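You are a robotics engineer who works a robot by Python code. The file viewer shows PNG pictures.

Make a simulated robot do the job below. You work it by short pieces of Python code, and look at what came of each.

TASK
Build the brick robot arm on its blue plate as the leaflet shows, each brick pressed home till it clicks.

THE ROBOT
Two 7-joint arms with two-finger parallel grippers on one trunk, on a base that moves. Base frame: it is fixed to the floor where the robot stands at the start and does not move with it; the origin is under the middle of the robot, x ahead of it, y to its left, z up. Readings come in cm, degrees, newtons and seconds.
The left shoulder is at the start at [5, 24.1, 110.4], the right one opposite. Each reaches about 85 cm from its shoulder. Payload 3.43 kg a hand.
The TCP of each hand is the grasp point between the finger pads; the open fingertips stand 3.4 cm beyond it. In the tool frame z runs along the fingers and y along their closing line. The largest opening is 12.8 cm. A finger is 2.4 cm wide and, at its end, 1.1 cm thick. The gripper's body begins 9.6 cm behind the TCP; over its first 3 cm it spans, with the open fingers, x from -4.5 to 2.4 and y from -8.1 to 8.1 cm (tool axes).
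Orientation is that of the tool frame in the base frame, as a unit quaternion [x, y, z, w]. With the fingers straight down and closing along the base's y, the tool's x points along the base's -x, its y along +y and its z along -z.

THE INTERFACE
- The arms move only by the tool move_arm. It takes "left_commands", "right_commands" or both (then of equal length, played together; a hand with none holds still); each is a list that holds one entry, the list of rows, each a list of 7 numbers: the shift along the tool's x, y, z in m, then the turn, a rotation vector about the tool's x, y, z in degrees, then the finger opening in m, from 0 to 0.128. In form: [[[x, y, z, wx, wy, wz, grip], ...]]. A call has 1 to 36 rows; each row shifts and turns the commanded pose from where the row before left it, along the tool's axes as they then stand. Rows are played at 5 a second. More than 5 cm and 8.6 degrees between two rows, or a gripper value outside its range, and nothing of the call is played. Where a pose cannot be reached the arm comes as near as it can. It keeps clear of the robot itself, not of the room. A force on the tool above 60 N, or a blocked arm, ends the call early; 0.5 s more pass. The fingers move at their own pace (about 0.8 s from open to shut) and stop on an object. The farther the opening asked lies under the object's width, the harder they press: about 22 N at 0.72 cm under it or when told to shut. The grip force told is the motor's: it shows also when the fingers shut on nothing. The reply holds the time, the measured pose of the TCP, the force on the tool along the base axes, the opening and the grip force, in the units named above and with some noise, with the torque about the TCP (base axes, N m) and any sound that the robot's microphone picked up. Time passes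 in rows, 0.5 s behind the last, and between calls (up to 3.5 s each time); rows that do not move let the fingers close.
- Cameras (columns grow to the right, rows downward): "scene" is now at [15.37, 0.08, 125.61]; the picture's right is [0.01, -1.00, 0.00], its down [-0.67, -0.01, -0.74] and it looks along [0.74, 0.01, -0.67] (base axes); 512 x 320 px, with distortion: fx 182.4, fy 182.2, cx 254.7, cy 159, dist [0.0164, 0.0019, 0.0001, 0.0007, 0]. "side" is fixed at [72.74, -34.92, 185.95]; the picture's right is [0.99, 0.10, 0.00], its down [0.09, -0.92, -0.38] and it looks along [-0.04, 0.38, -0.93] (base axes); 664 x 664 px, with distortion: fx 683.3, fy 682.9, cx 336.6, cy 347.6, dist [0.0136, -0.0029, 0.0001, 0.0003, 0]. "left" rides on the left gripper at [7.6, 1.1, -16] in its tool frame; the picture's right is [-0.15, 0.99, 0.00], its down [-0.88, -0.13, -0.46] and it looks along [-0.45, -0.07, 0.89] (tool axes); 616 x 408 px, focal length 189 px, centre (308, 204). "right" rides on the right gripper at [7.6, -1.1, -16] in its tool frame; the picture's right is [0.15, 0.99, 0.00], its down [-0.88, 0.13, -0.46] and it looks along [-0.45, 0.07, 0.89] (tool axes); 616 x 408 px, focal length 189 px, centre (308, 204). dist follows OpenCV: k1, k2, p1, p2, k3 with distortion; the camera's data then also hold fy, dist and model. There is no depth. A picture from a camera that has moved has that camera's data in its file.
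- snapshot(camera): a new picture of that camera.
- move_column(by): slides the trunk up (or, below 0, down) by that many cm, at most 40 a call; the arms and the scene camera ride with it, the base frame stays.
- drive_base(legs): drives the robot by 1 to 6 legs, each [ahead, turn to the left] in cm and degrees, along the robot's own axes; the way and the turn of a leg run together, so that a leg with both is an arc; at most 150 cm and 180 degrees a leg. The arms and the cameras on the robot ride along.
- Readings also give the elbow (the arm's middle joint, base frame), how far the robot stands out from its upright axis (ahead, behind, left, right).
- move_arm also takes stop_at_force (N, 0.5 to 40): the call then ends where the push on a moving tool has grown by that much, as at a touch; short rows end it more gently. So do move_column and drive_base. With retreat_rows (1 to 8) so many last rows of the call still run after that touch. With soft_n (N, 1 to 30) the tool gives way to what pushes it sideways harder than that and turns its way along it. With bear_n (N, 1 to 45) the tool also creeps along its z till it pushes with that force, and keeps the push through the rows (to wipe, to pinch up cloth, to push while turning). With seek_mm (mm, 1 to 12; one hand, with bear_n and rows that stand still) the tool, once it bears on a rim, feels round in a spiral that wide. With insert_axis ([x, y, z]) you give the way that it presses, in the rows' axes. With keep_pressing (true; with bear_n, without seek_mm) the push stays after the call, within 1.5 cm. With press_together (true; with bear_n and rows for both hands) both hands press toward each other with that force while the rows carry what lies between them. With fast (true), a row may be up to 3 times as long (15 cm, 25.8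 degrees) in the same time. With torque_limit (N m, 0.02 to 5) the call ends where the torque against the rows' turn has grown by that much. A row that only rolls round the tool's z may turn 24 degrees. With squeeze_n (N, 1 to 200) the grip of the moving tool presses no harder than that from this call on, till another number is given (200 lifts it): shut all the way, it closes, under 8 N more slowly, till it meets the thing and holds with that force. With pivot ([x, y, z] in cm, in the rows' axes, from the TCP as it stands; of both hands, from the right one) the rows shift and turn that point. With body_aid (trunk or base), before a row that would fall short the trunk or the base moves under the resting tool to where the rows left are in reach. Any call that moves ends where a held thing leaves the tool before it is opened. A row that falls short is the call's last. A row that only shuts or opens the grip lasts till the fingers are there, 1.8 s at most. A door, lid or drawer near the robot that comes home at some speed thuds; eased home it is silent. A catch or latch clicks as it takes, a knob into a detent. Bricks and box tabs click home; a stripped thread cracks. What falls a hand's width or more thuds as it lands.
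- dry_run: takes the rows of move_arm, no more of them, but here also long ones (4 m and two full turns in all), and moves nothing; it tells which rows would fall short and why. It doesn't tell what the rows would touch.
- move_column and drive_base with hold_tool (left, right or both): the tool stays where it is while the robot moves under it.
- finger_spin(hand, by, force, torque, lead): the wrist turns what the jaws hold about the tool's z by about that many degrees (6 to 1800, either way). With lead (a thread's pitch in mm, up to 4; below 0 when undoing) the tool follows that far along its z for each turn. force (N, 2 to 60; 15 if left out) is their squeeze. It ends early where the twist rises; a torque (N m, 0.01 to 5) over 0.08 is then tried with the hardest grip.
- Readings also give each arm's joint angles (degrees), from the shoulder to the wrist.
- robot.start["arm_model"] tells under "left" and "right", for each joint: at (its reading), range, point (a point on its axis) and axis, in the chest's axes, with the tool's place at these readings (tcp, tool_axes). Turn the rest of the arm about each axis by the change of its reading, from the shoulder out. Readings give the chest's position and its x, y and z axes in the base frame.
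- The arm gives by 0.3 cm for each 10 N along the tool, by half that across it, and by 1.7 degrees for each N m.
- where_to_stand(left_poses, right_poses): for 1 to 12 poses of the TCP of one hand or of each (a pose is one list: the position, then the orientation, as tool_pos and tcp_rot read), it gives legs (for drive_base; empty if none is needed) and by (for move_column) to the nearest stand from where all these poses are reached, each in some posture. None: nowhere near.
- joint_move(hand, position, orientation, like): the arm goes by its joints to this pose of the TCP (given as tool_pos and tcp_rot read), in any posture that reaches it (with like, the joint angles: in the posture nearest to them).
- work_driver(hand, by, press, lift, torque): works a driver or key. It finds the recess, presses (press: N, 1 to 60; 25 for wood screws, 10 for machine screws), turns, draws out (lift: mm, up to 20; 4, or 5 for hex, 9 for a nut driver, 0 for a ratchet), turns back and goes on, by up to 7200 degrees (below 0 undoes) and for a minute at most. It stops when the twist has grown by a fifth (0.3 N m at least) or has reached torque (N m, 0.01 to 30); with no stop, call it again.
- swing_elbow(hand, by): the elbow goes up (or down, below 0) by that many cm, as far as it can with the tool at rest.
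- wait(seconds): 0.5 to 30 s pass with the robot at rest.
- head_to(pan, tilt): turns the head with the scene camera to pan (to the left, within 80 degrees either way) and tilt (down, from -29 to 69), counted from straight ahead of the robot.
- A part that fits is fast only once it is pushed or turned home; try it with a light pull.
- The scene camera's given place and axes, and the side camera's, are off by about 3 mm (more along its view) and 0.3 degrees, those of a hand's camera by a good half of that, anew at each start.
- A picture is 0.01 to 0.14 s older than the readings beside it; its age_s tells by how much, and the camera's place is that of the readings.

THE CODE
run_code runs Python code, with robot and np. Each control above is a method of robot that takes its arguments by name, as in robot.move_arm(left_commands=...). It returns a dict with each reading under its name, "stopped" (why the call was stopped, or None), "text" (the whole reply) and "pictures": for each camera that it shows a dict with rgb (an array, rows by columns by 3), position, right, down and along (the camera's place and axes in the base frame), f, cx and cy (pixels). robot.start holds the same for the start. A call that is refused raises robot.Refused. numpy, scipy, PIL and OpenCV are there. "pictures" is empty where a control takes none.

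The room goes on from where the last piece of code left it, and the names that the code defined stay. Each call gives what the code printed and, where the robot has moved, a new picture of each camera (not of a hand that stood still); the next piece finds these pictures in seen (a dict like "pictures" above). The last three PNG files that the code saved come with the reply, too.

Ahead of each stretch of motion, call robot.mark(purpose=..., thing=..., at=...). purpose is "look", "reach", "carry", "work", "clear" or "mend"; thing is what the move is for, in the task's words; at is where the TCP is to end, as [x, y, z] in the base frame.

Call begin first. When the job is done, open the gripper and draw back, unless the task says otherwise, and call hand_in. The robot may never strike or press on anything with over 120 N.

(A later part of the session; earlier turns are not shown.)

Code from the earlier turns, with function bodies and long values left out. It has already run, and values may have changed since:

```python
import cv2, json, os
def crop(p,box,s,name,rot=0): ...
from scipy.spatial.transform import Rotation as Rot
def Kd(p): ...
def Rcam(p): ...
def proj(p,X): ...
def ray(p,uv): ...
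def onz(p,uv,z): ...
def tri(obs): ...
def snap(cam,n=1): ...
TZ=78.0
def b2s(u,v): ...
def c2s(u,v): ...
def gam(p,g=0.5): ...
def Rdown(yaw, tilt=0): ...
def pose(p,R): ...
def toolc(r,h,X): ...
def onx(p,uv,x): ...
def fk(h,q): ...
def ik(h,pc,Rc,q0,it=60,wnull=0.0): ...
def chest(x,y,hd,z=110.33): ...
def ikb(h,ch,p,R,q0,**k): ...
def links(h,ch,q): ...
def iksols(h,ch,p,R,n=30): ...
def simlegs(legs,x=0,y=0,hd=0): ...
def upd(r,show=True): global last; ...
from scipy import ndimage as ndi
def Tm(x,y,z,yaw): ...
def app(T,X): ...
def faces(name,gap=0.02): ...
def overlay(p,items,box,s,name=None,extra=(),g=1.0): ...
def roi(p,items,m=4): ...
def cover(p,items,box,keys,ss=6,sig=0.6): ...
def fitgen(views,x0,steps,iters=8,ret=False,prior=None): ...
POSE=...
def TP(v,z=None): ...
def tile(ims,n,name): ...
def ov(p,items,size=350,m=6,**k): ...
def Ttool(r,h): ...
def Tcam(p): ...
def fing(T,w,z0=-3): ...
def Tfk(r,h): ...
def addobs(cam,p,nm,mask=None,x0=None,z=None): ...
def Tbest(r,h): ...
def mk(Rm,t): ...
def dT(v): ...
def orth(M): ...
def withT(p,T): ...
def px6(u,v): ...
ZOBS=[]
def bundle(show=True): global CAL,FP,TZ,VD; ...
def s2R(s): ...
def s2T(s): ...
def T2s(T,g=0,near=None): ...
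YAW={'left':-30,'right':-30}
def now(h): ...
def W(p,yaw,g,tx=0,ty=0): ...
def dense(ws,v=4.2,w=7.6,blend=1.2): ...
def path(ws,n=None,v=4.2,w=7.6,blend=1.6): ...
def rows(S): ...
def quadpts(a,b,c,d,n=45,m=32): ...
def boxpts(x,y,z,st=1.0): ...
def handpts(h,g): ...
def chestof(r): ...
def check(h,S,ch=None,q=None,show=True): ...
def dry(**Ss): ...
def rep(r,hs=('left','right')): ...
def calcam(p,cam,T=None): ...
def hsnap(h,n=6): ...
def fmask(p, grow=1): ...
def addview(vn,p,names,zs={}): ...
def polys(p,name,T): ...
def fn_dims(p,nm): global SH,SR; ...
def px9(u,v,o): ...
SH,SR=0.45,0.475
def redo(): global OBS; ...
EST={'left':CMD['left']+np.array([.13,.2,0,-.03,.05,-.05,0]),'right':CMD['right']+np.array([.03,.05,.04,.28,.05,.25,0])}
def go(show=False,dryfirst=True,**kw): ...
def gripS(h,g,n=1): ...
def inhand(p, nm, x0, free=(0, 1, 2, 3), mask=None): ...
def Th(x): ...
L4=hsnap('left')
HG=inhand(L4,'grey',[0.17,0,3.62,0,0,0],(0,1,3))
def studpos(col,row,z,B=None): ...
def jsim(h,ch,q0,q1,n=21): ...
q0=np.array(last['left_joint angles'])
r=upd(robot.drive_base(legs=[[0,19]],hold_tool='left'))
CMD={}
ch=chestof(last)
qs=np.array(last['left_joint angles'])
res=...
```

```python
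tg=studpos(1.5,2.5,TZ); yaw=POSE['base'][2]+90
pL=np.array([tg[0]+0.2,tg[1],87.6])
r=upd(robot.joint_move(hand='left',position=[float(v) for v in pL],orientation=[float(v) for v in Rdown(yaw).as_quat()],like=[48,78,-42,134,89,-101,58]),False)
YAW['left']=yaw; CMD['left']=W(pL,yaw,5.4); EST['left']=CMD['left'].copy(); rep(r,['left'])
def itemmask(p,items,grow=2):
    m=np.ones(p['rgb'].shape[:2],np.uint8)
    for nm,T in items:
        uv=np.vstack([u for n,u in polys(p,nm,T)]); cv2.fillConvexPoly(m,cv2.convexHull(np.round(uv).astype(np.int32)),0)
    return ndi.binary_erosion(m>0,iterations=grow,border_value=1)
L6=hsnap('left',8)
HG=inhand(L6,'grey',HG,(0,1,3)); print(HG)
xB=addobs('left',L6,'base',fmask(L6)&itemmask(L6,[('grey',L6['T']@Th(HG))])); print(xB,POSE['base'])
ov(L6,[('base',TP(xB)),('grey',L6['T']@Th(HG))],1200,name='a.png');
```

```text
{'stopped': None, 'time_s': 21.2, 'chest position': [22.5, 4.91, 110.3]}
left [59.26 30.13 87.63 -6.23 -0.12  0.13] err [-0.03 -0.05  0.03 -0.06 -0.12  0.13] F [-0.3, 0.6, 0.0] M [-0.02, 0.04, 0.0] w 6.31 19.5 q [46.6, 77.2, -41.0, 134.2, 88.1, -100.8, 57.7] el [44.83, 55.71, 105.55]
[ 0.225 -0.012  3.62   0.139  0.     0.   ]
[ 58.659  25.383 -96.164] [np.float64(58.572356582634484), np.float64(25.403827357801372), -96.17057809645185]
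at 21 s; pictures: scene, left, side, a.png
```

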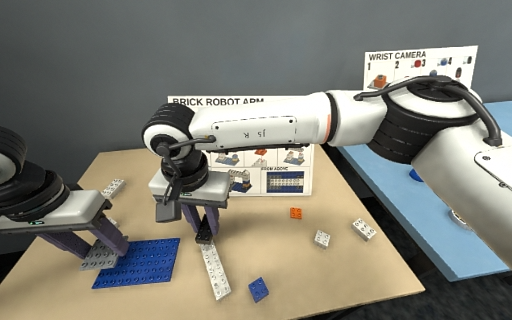

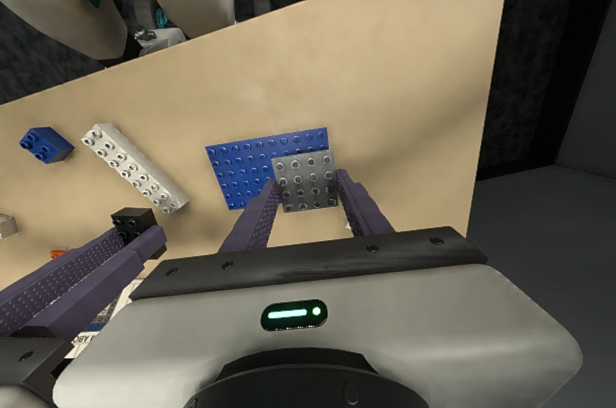

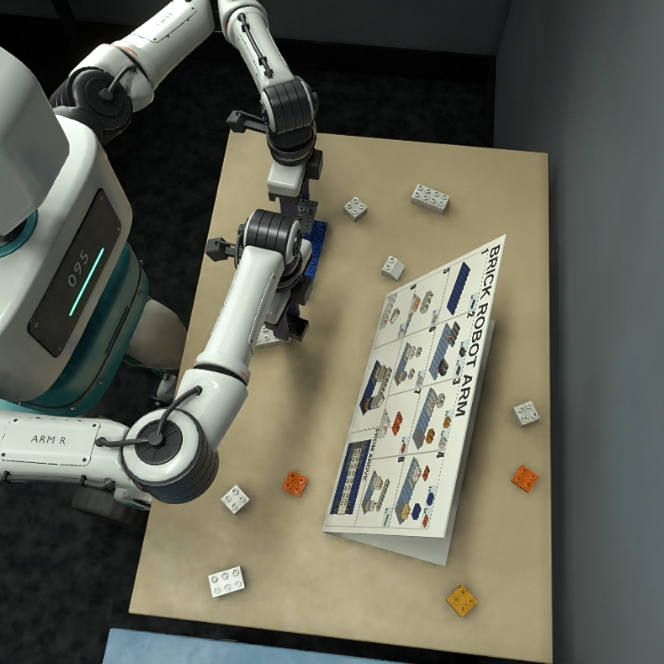

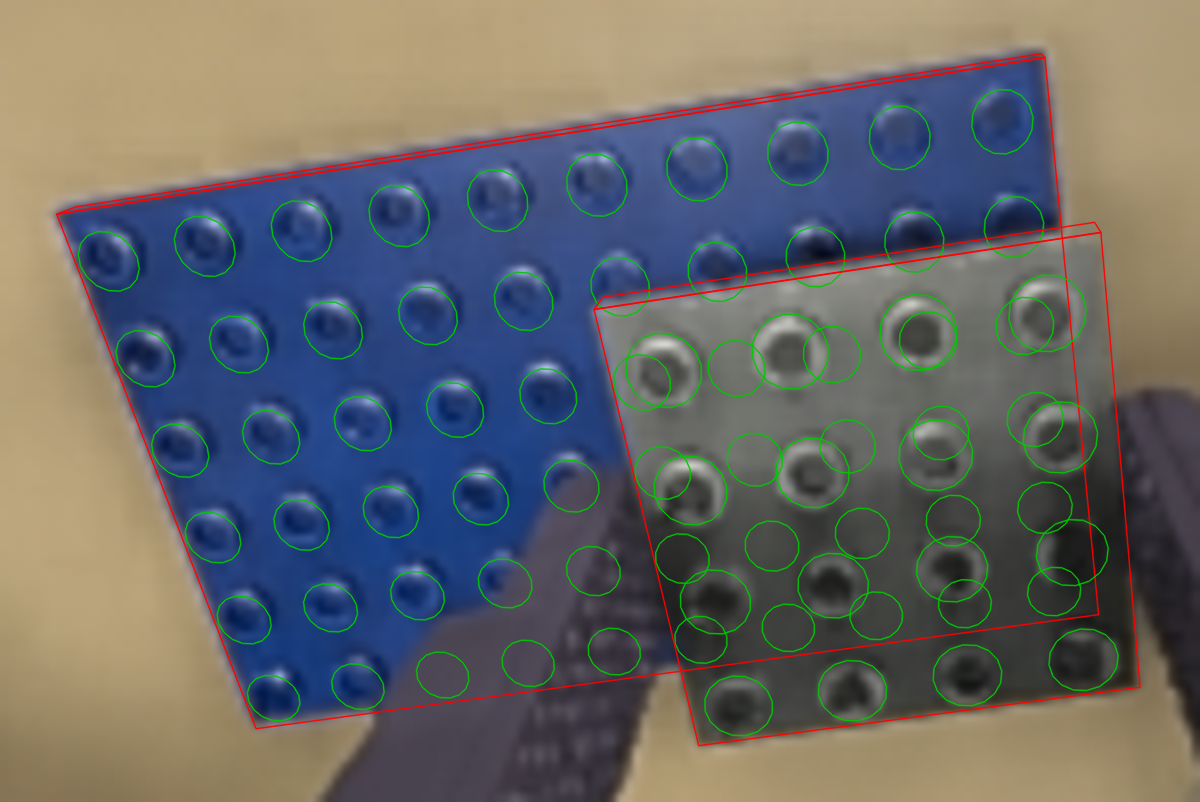

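```python
def fitz(p,nm,x0,z0,mask):
    return fitgen([(lambda x:(p,[(nm,Tm(x[0],x[1],x[3],x[2]))]),mask)],[*x0,z0],[.04,.04,.5,.08],iters=15)
print(fitz(L6,'base',xB,TZ,fmask(L6)&itemmask(L6,[('grey',L6['T']@Th(HG))])))
print(inhand(L6,'grey',HG,(0,1,2,3)),inhand(L6,'grey',HG,(0,1,2,3,4,5)),inhand(L4,'grey',HG,(0,1,2,3,4,5)))
def toolfor(Tb,H,g,near): return T2s(Tb@np.linalg.inv(Th(H)),g,near)
def Tat(col,row,z,B,dyaw):
    c=studpos(col,row,z,B); return Tm(c[0],c[1],z,B[2]+dyaw)
sT=toolfor(Tat(1.5,2.5,TZ+0.64+SH+0.35,xB,90),HG,5.4,-6); print(sT)
r=go(left=path([EST['left'],sT+[0,0,2,0,0,0,0],sT],n=6,v=1.5))
L7=hsnap('left',8)
HG=inhand(L7,'grey',HG,(0,1,3)); print(HG)
m7=fmask(L7)&itemmask(L7,[('grey',L7['T']@Th(HG))])
xB=addobs('left',L7,'base',m7); print(xB,fitz(L7,'base',xB,TZ,m7))
print('rel',np.linalg.inv(Tat(1.5,2.5,TZ+0.64,xB,90))@L7['T']@Th(HG))
ov(L7,[('base',TP(xB)),('grey',L7['T']@Th(HG))],1200,name='a.png');
```

```text
[ 58.637  25.385 -96.179  77.823]
[ 0.342 -0.01   3.421  0.234  0.     0.   ] [0.353 0.013 3.387 0.213 1.259 2.096] [ 0.113 -0.029  3.716  0.05  -0.116 -1.075]
[59.399 30.143 82.892 -6.302  0.     0.     5.4  ]
{'stopped': None, 'time_s': 22.7, "left joints allow a turn about the tool's z of": [220.0, -110.0], 'chest position': [22.5, 4.91, 110.3]}
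left [59.39 30.15 82.95 -6.16 -0.04  0.1 ] err [-0.01  0.01  0.06  0.14 -0.04  0.1 ] F [0.5, -0.1, -0.4] M [-0.01, 0.0, -0.04] w 6.31 19.8 q [40.2, 77.5, -45.0, 133.5, 80.3, -93.7, 56.6] el [43.83, 55.85, 104.9]
[ 0.197 -0.023  3.62   0.179  0.     0.   ]
[ 58.673  25.375 -96.187] [ 58.649  25.407 -96.117  77.882]
rel [[ 1.    -0.004  0.002 -0.007]
 [ 0.004  1.    -0.001  0.006]
 [-0.002  0.001  1.     0.861]
 [ 0.     0.     0.     1.   ]]
at 23 s; pictures: scene, left, side, a.png
```

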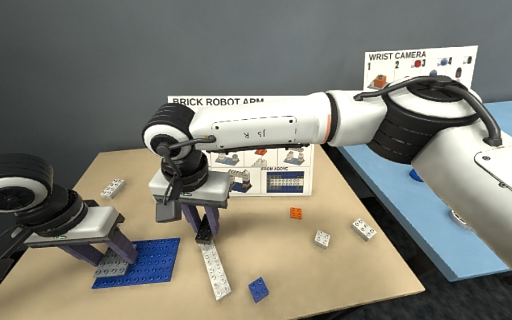

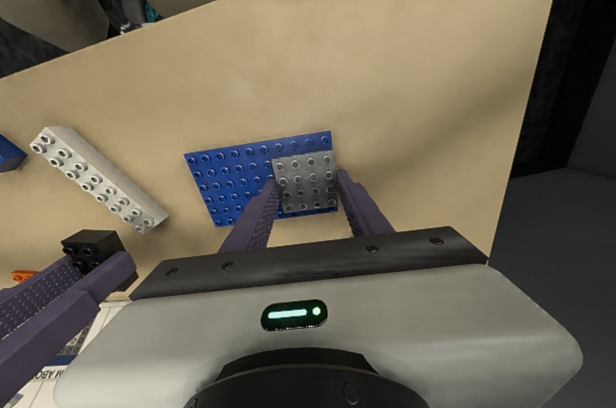

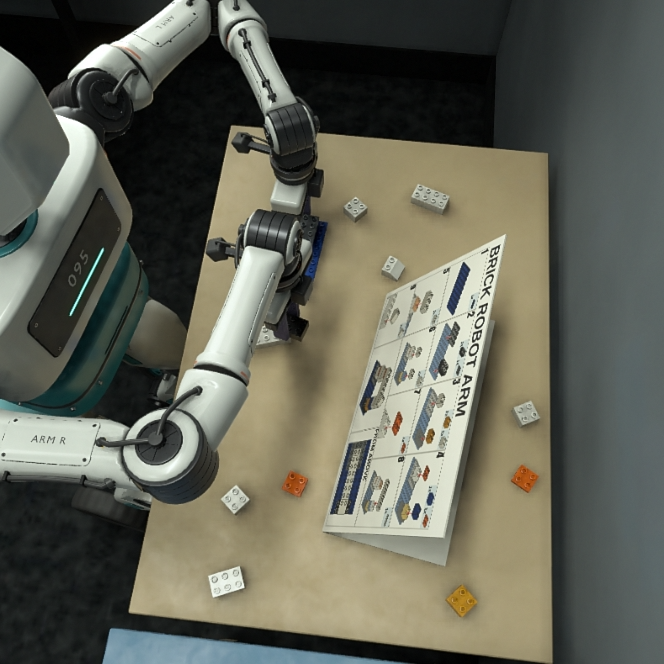

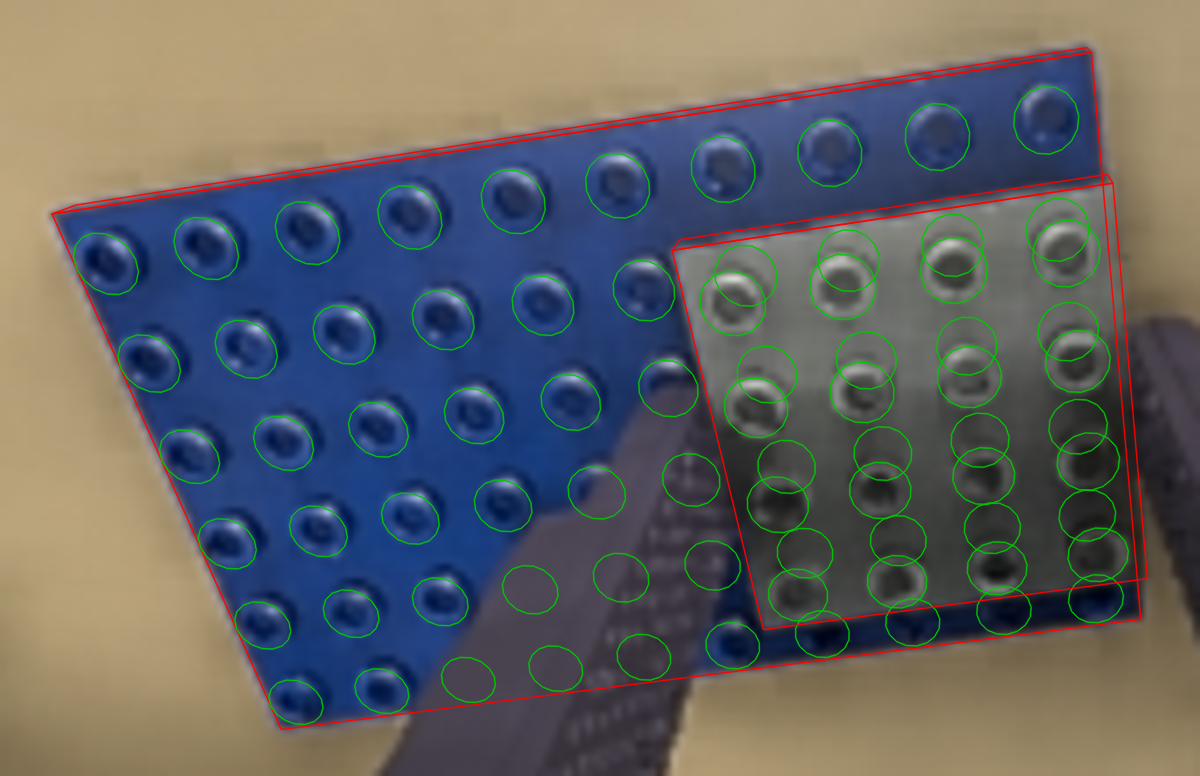

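```python
def line(a,b,n): return np.array([a+(b-a)*t for t in np.linspace(0,1,n+1)])
e=EST['left']; b=e.copy(); b[2]-=1.0; b[3]-=0.15
robot.mark(purpose='work',thing='grey 4x4 plate',at=[59.4,30.15,82.1])
r=go(left=line(e,b,9),stop_at_force=10,show=True)
```

```text
time_s: 24.8
left_tool_pos: [59.43, 30.21, 82.61]
left_tcp_rot: [0.054, 0.999, -0.001, -0.001]
left_wrist_force: [-0.2, 0.0, 0.5]
left_moment: [0.01, 0.0, 0.03]
left_width: 6.31
left_gripper_force: 19.7
left_joint angles: [39.7, 77.6, -45.2, 133.2, 79.8, -92.9, 56.1]
left_elbow: [43.86, 55.87, 105.04]
right_tool_pos: [60.14, 9.06, 88.11]
right_tcp_rot: [0.148, 0.989, 0.001, 0.0]
right_wrist_force: [-0.4, 0.5, 0.3]
right_moment: [0.0, 0.01, -0.02]
right_width: 3.07
right_gripper_force: 19.6
right_joint angles: [97.4, -6.3, -94.7, 86.5, -82.2, 84.9, -81.9]
right_elbow: [53.86, -20.25, 114.3]
left joints allow a turn about the tool's z of: [220.0, -110.0]
trunk travel left (down, up): [-27.3, 12.8]
robot x, y, heading: [22.33, 4.79, -11.0]
stands out: [41.7, 28.0, 60.8, 29.7]
chest position: [22.49, 4.91, 110.3]
chest axes: [[0.9814, -0.1917, 0.0], [0.1917, 0.9814, 0.0], [0.0, 0.0, 1.0]]
head pan, tilt: [0.6, 41.8]
stopped in row 8 (left hand): the force on the tool changed by as much as was asked; the commanded pose now lies on the row's line, as far along as the tool got
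{'stopped': "stopped in row 8 (left hand): the force on the tool changed by as much as was asked; the commanded pose now lies on the row's line, as far along as the tool got", 'time_s': 24.8, "left joints allow a turn about the tool's z of": [220.0, -110.0], 'chest position': [22.49, 4.91, 110.3], 'stopped in row 8 (left hand)': "the force on the tool changed by as much as was asked; the commanded pose now lies on the row's line, as far along as the tool got"}
left [59.5  30.17 82.64 -6.24  0.11  0.03] err [0.1  0.03 0.74 0.22 0.11 0.03] F [-0.2, 0.0, 0.5] M [0.01, 0.0, 0.03] w 6.31 19.7 q [39.7, 77.6, -45.2, 133.2, 79.8, -92.9, 56.1] el [43.86, 55.87, 105.04]
at 25 s; pictures: scene, left, side
```

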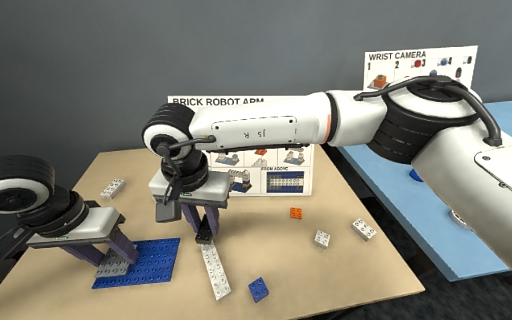

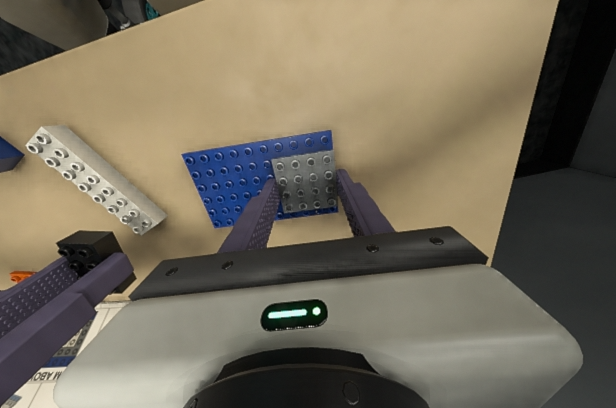

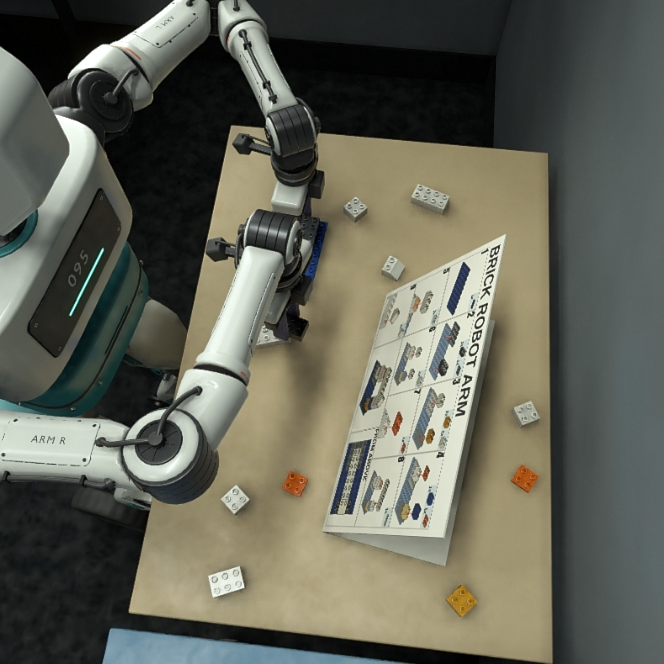

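```python
def relcheck(p,nm,H,col,row,z,dyaw,B=None,extra=(),free=(0,1,3),png='a.png'):
    H=inhand(p,nm,H,free); m=fmask(p)&itemmask(p,[(nm,p['T']@Th(H))]+list(extra))
    xB=addobs(p['h'],p,'base',m,x0=B); Rl=np.linalg.inv(Tat(col,row,z,xB,dyaw))@p['T']@Th(H)
    print('H',H,'base',xB,'rel',Rl[:3,3],np.degrees(Rot.from_matrix(Rl[:3,:3]).as_rotvec()))
    ov(p,[('base',TP(xB)),(nm,p['T']@Th(H))],1100,name=png); return H,xB
p=hsnap('left'); relcheck(p,'grey',HG,1.5,2.5,TZ+0.64,90,xB)
r=go(left=line(EST['left'],EST['left'],7),bear_n=25,show=True)
p=hsnap('left'); relcheck(p,'grey',HG,1.5,2.5,TZ+0.64,90,xB,free=(0,1,2,3),png='b.png');
```

```text
H [ 0.201 -0.022  3.62   0.207  0.     0.   ] base [ 58.692  25.387 -96.141] rel [0.087 0.012 0.543] [-0.115  0.03   0.113]
time_s: 26.4
left_tool_pos: [59.41, 30.2, 82.59]
left_tcp_rot: [0.054, 0.999, -0.001, 0.003]
left_wrist_force: [-1.0, 1.4, 24.3]
left_mean force: [-1.22, 1.58, 21.34]
left_moment: [0.03, 0.07, 0.01]
left_width: 6.31
left_gripper_force: 19.4
left_joint angles: [39.3, 77.8, -45.2, 133.3, 79.4, -92.5, 56.1]
left_elbow: [43.77, 56.14, 104.91]
right_tool_pos: [60.06, 9.02, 88.13]
right_tcp_rot: [0.148, 0.989, 0.001, 0.001]
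right_wrist_force: [0.2, -0.2, 0.5]
right_mean force: [0.1, -0.04, -0.04]
right_moment: [0.01, -0.03, 0.01]
right_width: 3.07
right_gripper_force: 20.2
right_joint angles: [97.4, -6.3, -94.8, 86.5, -82.3, 84.8, -81.9]
right_elbow: [53.86, -20.25, 114.3]
left joints allow a turn about the tool's z of: [220.0, -110.0]
trunk travel left (down, up): [-27.3, 12.8]
robot x, y, heading: [22.33, 4.79, -11.0]
stands out: [41.6, 28.0, 60.8, 29.8]
chest position: [22.34, 4.79, 110.2]
chest axes: [[0.9815, -0.1917, 0.0014], [0.1917, 0.9815, 0.0012], [-0.0016, -0.0009, 1.0]]
head pan, tilt: [0.6, 41.8]
{'stopped': None, 'time_s': 26.4, 'left_mean force': [-1.22, 1.58, 21.34], 'right_mean force': [0.1, -0.04, -0.04], "left joints allow a turn about the tool's z of": [220.0, -110.0], 'chest position': [22.34, 4.79, 110.2]}
left [59.41 30.15 82.49 -6.21  0.04 -0.33] err [-0.08 -0.02 -0.14  0.02 -0.08 -0.36] F [-1.0, 1.4, 24.3] M [0.03, 0.07, 0.01] w 6.31 19.4 q [39.3, 77.8, -45.2, 133.3, 79.4, -92.5, 56.1] el [43.77, 56.14, 104.91]
H [ 0.217 -0.016  3.552  0.092  0.     0.   ] base [ 58.589  25.441 -96.077] rel [ 0.126 -0.048  0.469] [-0.04  -0.333 -0.041]
at 26 s; pictures: scene, side, a.png, b.png
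```

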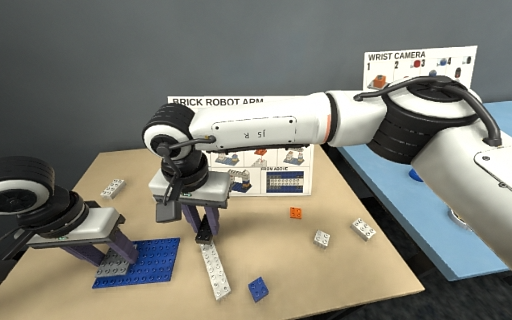

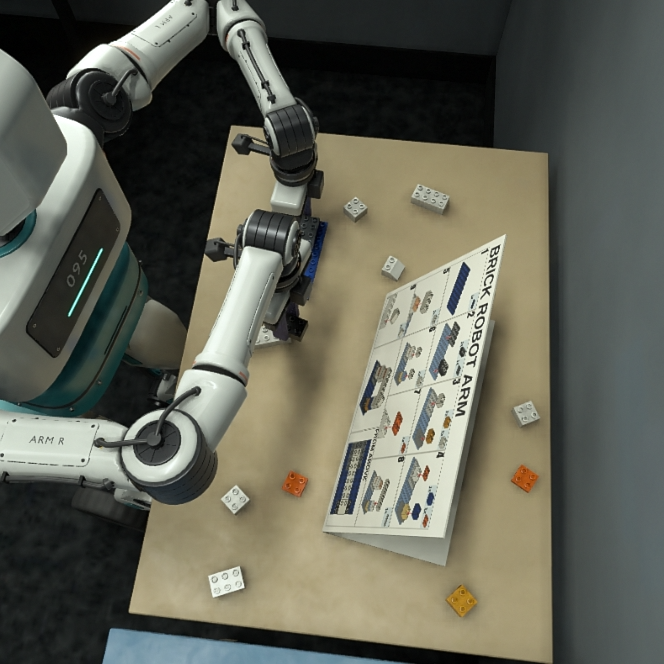

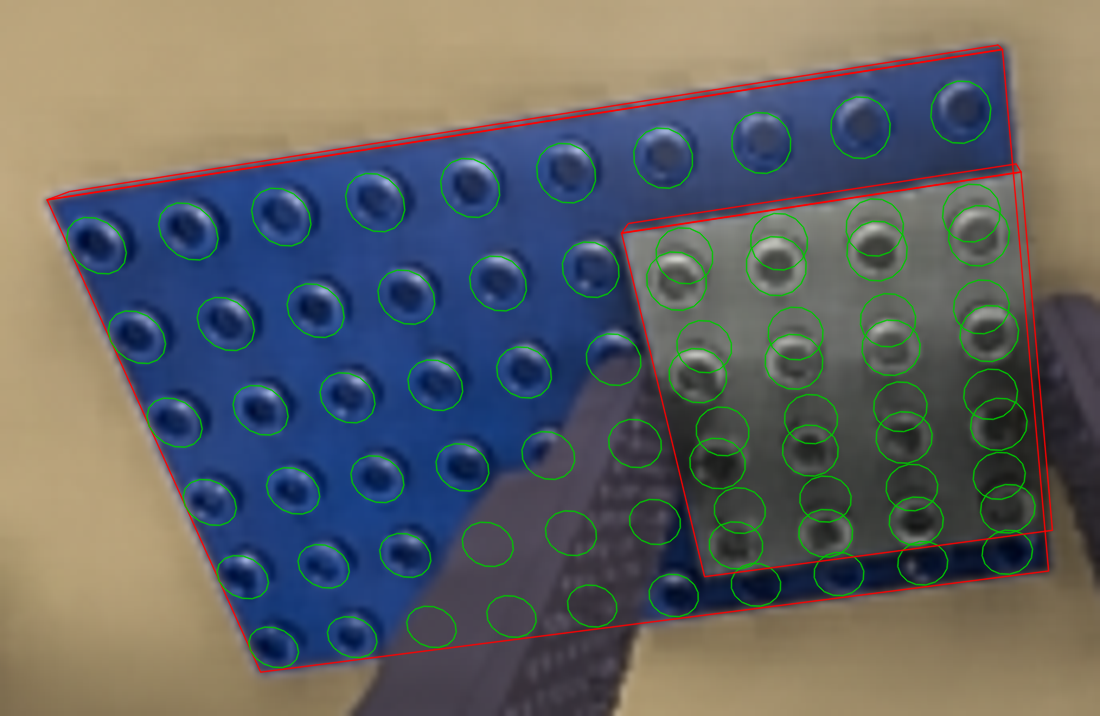

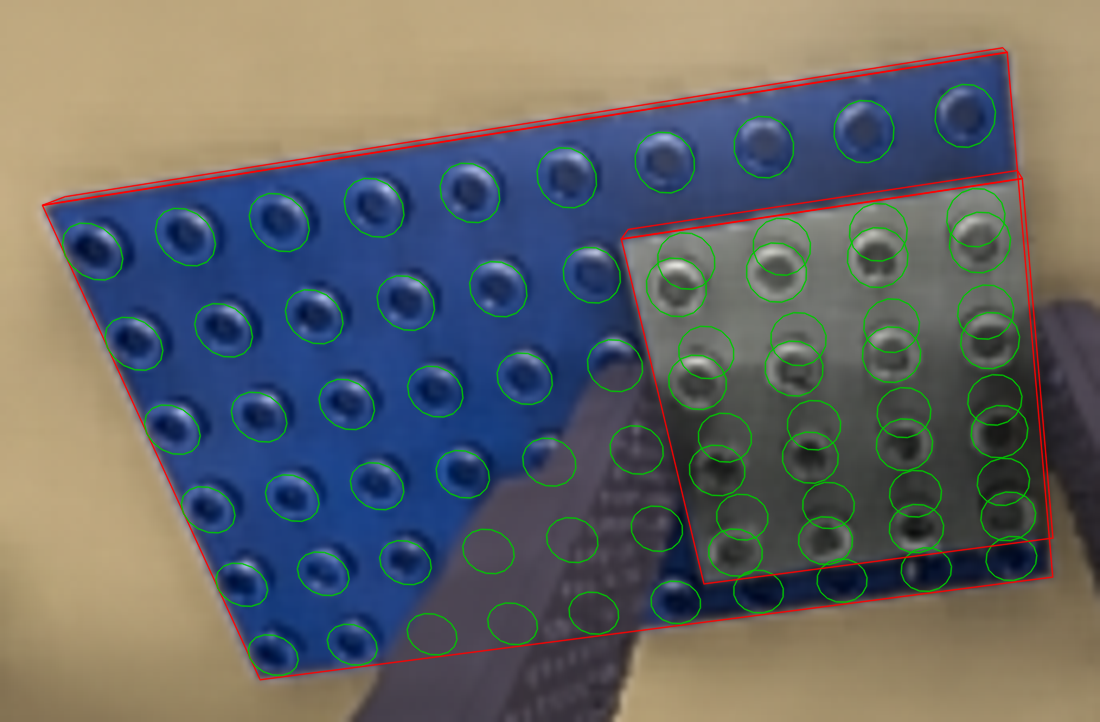

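```python
r=go(left=line(EST['left'],EST['left'],3),bear_n=30,seek_mm=3,show=True)
p=hsnap('left'); relcheck(p,'grey',HG,1.5,2.5,TZ+0.64,90,xB,free=(0,1,2,3),png='b.png');
```

```text
time_s: 43.0
left_tool_pos: [59.4, 30.42, 82.34]
left_tcp_rot: [0.067, 0.998, -0.004, 0.002]
left_wrist_force: [-2.4, -0.9, 7.4]
left_mean force: [0.03, -0.04, 8.09]
left_moment: [-0.23, 0.14, -0.12]
left_width: 6.31
left_gripper_force: 19.5
left_joint angles: [38.1, 78.6, -44.1, 133.3, 79.9, -91.7, 54.0]
left_elbow: [43.36, 55.99, 104.98]
right_tool_pos: [60.19, 9.06, 87.99]
right_tcp_rot: [0.148, 0.989, 0.001, 0.0]
right_wrist_force: [0.2, 0.2, 1.1]
right_mean force: [0.02, 0.07, -0.1]
right_moment: [0.02, 0.0, -0.03]
right_width: 3.07
right_gripper_force: 20.3
right_joint angles: [97.4, -6.3, -94.8, 86.5, -82.3, 84.9, -81.9]
right_elbow: [53.86, -20.25, 114.3]
left joints allow a turn about the tool's z of: [220.0, -120.0]
the left tool went since the first touch: [-0.07, 0.27, -0.07]
trunk travel left (down, up): [-27.3, 12.8]
robot x, y, heading: [22.32, 4.79, -11.0]
stands out: [41.6, 28.0, 60.9, 29.7]
chest position: [22.38, 4.87, 110.16]
chest axes: [[0.9815, -0.1917, 0.0006], [0.1917, 0.9815, 0.0005], [-0.0007, -0.0004, 1.0]]
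head pan, tilt: [0.6, 41.8]
{'stopped': None, 'time_s': 43.0, 'left_mean force': [0.03, -0.04, 8.09], 'right_mean force': [0.02, 0.07, -0.1], "left joints allow a turn about the tool's z of": [220.0, -120.0], 'the left tool went since the first touch': [-0.07, 0.27, -0.07], 'chest position': [22.38, 4.87, 110.16]}
left [59.37 30.39 82.38 -7.68  0.45 -0.25] err [-0.05  0.24 -0.11 -1.47  0.41  0.08] F [-2.4, -0.9, 7.4] M [-0.23, 0.14, -0.12] w 6.31 19.5 q [38.1, 78.6, -44.1, 133.3, 79.9, -91.7, 54.0] el [43.36, 55.99, 104.98]
H [ 0.229 -0.014  3.513  0.227  0.     0.   ] base [ 58.54   25.614 -97.55 ] rel [-0.022  0.001  0.397] [-0.451 -0.247  0.097]
at 43 s; pictures: scene, side, b.png
```

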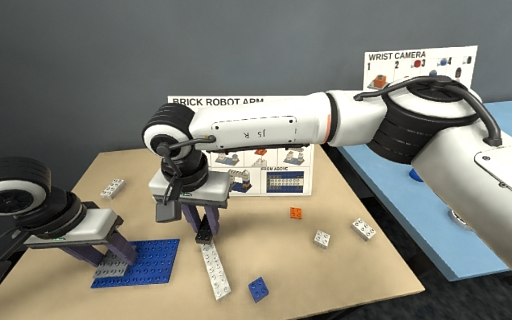

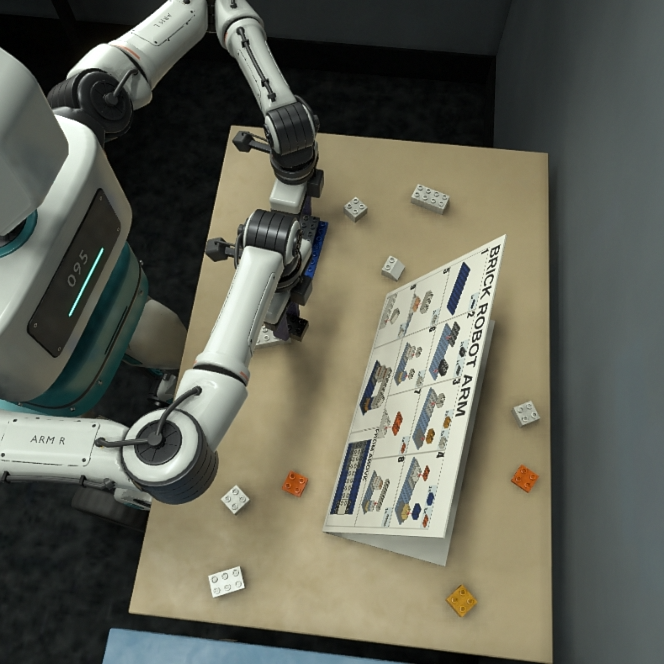

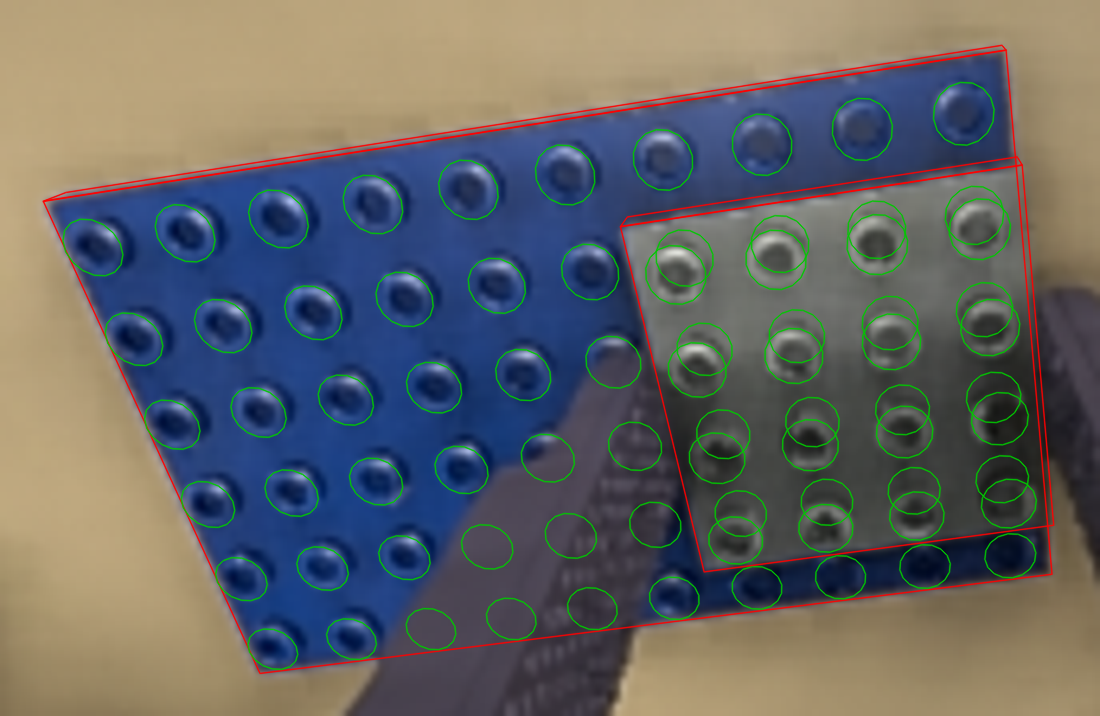

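```python
xB=np.array([58.58,25.62,-97.55]); POSE['base']=list(xB)
c=studpos(1.5,2.5,TZ,xB); e=EST['left']; yw=xB[2]+90
ztop=TZ+0.64+0.4+0.64+SH+3.4
S=np.array([e,W(e[:3]+[0,0,.1],e[3],7.2,e[4],e[5]),W(e[:3]+[0,0,.1],e[3],7.2,e[4],e[5]),W([c[0],c[1],ztop+0.2],yw,7.2),W([c[0],c[1],ztop+0.6],yw,7.2),W([c[0],c[1],ztop+0.6],yw,5),W([c[0],c[1],ztop+0.5],yw,3.7),W([c[0],c[1],ztop+0.35],yw,3.7)])
r=go(left=S)
def fitstack(p,items,nm,x0,z0,free=(0,1,2,3)):
    x0=np.array([*x0,z0,0,0],float); free=list(free)
    def T_(x): return Tm(x[0],x[1],x[3],x[2])@dT([0,0,0,x[4],x[5],0])
    def f(v):
        x=x0.copy(); x[free]=v; return p,[(nm,T_(x))]
    v=fitgen([(f,fmask(p) if 'T' in p else None)],x0[free],np.array([.04,.04,.7,.08,1,1])[free],iters=12); x=x0.copy(); x[free]=v; return x,T_(x)
p=hsnap('left'); xg,Tg=fitstack(p,[],'grey',[c[0],c[1],yw],TZ+1.04,(0,1,2)); xB=addobs('left',p,'base',fmask(p)&itemmask(p,[('grey',Tg)]))
print(xg,xB,studpos(1.5,2.5,TZ,xB)); ov(p,[('base',TP(xB)),('grey',Tg)],1100,name='a.png');
```

```text
{'stopped': None, 'time_s': 45.1, "left joints allow a turn about the tool's z of": [220.0, -110.0], 'chest position': [22.43, 4.9, 110.16]}
left [59.3  30.47 83.42 -7.36 -0.23  0.27] err [ 0.09  0.09 -0.29  0.19 -0.23  0.27] F [-0.2, 0.2, 1.6] M [-0.02, -0.01, 0.0] w 3.69 0.1 q [39.7, 77.9, -43.2, 133.5, 81.4, -94.7, 55.0] el [43.82, 55.88, 105.27]
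[59.064 30.265 -7.316 78.872  0.     0.   ] [ 58.493  25.503 -97.358] [59.108 30.264 77.832]
at 45 s; pictures: scene, left, side, a.png
```

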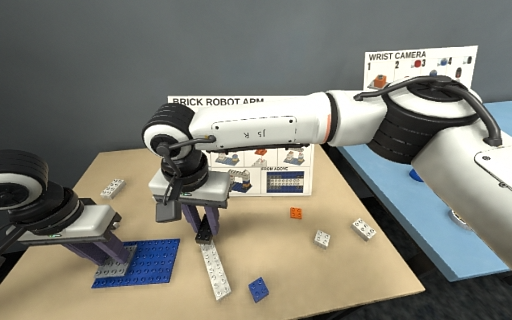

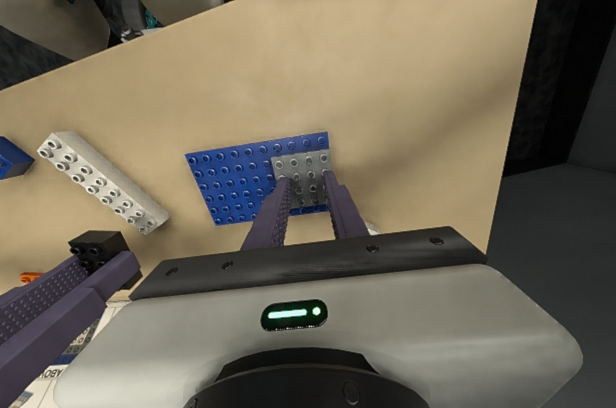

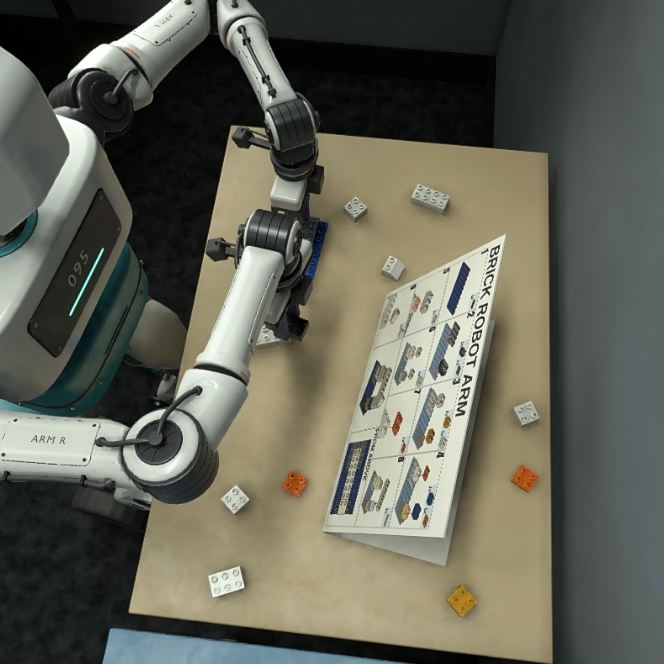

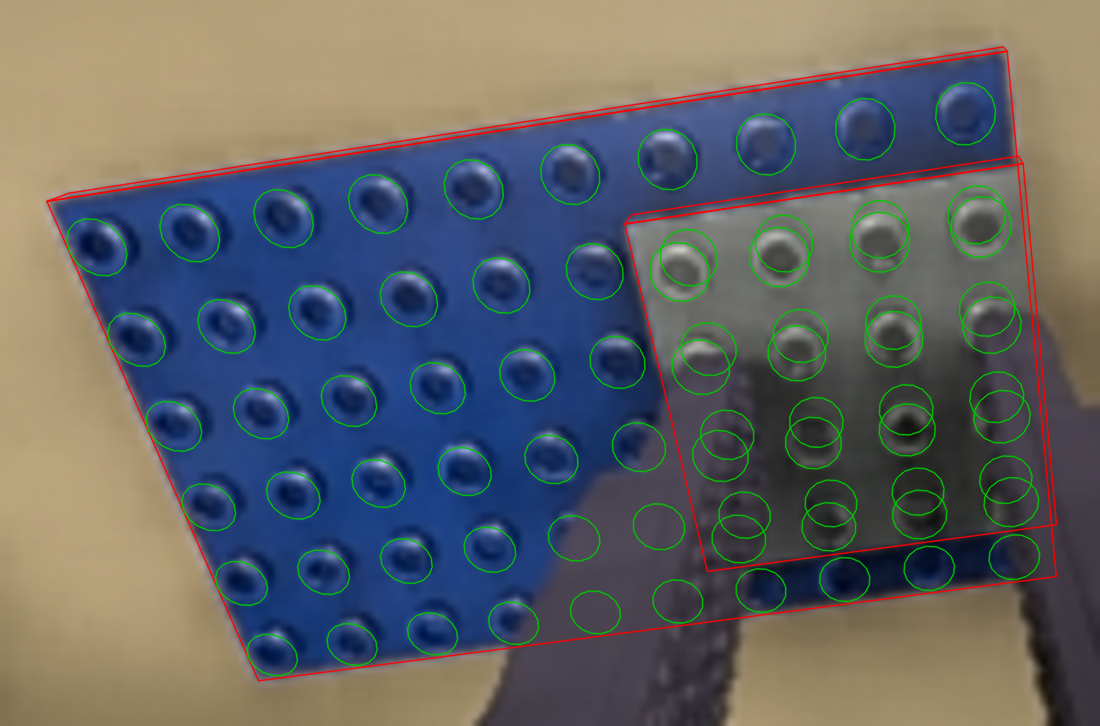

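```python
EST['left']=now('left')
r=go(left=line(EST['left'],EST['left'],7),bear_n=40,show=True)
```

```text
time_s: 46.7
left_tool_pos: [59.39, 30.48, 83.05]
left_tcp_rot: [0.064, 0.998, 0.002, 0.001]
left_wrist_force: [-3.9, 2.9, 40.8]
left_mean force: [-3.15, 2.06, 29.5]
left_moment: [-0.05, 0.24, -0.03]
left_width: 3.69
left_gripper_force: 0.1
left_joint angles: [38.8, 78.0, -43.4, 133.2, 80.4, -93.8, 54.6]
left_elbow: [43.66, 56.2, 105.27]
right_tool_pos: [59.92, 8.86, 88.12]
right_tcp_rot: [0.148, 0.989, 0.002, 0.001]
right_wrist_force: [-0.2, -0.1, 0.1]
right_mean force: [0.21, -0.05, -0.23]
right_moment: [0.0, -0.01, 0.01]
right_width: 3.07
right_gripper_force: 19.8
right_joint angles: [97.4, -6.3, -94.8, 86.5, -82.3, 84.8, -81.9]
right_elbow: [53.86, -20.25, 114.3]
left joints allow a turn about the tool's z of: [220.0, -120.0]
trunk travel left (down, up): [-27.3, 12.8]
robot x, y, heading: [22.33, 4.79, -10.9]
stands out: [41.5, 28.0, 60.8, 29.9]
chest position: [22.12, 4.86, 110.18]
chest axes: [[0.9815, -0.1917, 0.0025], [0.1917, 0.9815, 0.0019], [-0.0028, -0.0014, 1.0]]
head pan, tilt: [0.6, 41.8]
heard: click
{'stopped': None, 'time_s': 46.7, 'left_mean force': [-3.15, 2.06, 29.5], 'right_mean force': [0.21, -0.05, -0.23], "left joints allow a turn about the tool's z of": [220.0, -120.0], 'chest position': [22.12, 4.86, 110.18], 'heard': 'click'}
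left [59.25 30.56 83.06 -7.3  -0.32 -0.08] err [-0.05  0.09 -0.36  0.06 -0.08 -0.35] F [-3.9, 2.9, 40.8] M [-0.05, 0.24, -0.03] w 3.69 0.1 q [38.8, 78.0, -43.4, 133.2, 80.4, -93.8, 54.6] el [43.66, 56.2, 105.27]
at 47 s; pictures: scene, left, side
```

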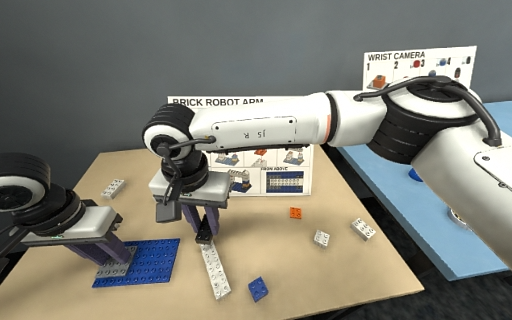

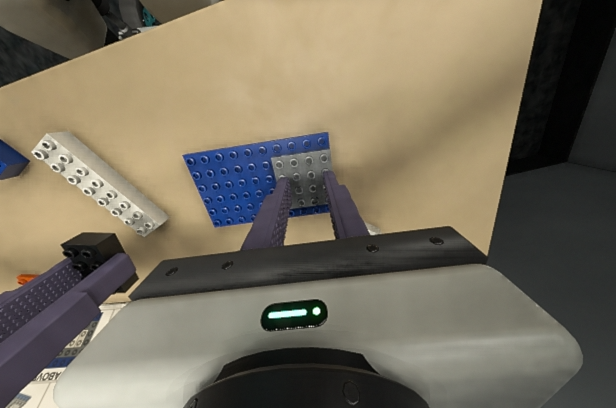

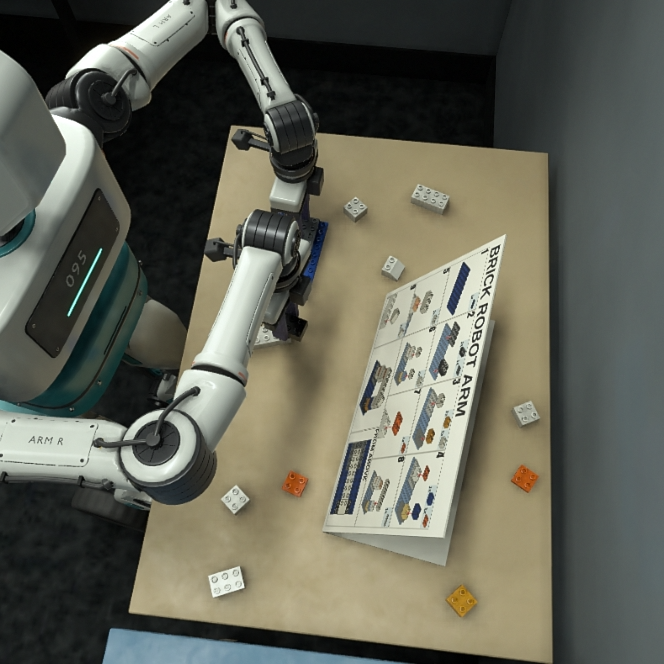

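```python
ZOBS.append((77.92,0.06)); _b=list(POSE['base']); bundle(False); POSE['base']=_b; print(TZ,CAL)
a=POSE['w22a']; e=EST['left']
robot.mark(purpose='reach',thing='white 2x2 brick',at=[a[0],a[1],TZ+4.2])
S=path([e,W(e[:3]+[0.5,0.3,4.5],e[3],4),W([a[0],a[1],TZ+9.5],a[2],5.2),W([a[0],a[1],TZ+3.4+3.2],a[2],5.2)],v=3.5,blend=1.3)
check('left',S); r=go(left=S)
p=hsnap('left'); xa=addobs('left',p,'w22a',fmask(p)); print(xa,a)
BUILT=[('grey',1.5,2.5,0.64,90)]
def builtitems(B): return [('base',TP(B))]+[(n,Tat(c,r_,TZ+z,B,dy)) for n,c,r_,z,dy in BUILT]
def fitB(p,mask=None,B=None): return fitgen([(lambda x:(p,builtitems(x)),mask)],POSE['base'] if B is None else B,[.04,.04,.4],iters=9)
xB=fitB(p,fmask(p)); print(xB)
print(fitstack(p,[],'grey',[*studpos(1.5,2.5,TZ,xB)[:2],xB[2]+90],TZ+.64)[0])
tile([ov(p,[('w22a',TP(xa))],500,m=12),ov(p,builtitems(xB),900)],2,'a.png')
```

```text
77.90902155166039 {'side': array([-0.069,  0.161,  0.038, -0.094,  0.016,  0.036]), 'scene': array([ 0.147,  0.038,  0.013, -0.007,  0.084, -0.248]), 'left': array([ 0.053,  0.186, -0.168, -0.166,  0.159,  0.092]), 'right': array([-0.014, -0.091,  0.409, -0.11 ,  0.123, -0.373])}
left rows 9 clear leaflet,wall,table,forearm [15.5 31.8  1.7 22.9] ik err 0.02 margin 11 q [ 46.  72. -42. 110.  80. -99.   1.] elbow [ 46.  54. 104.]
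{'stopped': None, 'time_s': 49.2, "left joints allow a turn about the tool's z of": [170.0, -170.0], 'chest position': [22.37, 4.96, 110.25]}
left [ 68.9   35.75  82.94 -41.42   0.06   0.2 ] err [-0.04  0.02 -1.57 -0.08  0.06  0.2 ] F [0.0, 0.6, 0.0] M [-0.01, -0.03, 0.01] w 5.47 0.1 q [43.8, 72.2, -42.8, 110.3, 78.9, -96.9, 1.6] el [45.92, 54.57, 103.55]
[ 69.162  35.543 -41.559] [np.float64(68.94228085851256), np.float64(35.72814549744104), -41.34682415866105]
[ 58.521  25.563 -97.384]
[59.138 30.349 -7.459 78.593  0.     0.   ]
at 49 s; pictures: scene, left, side, a.png
```

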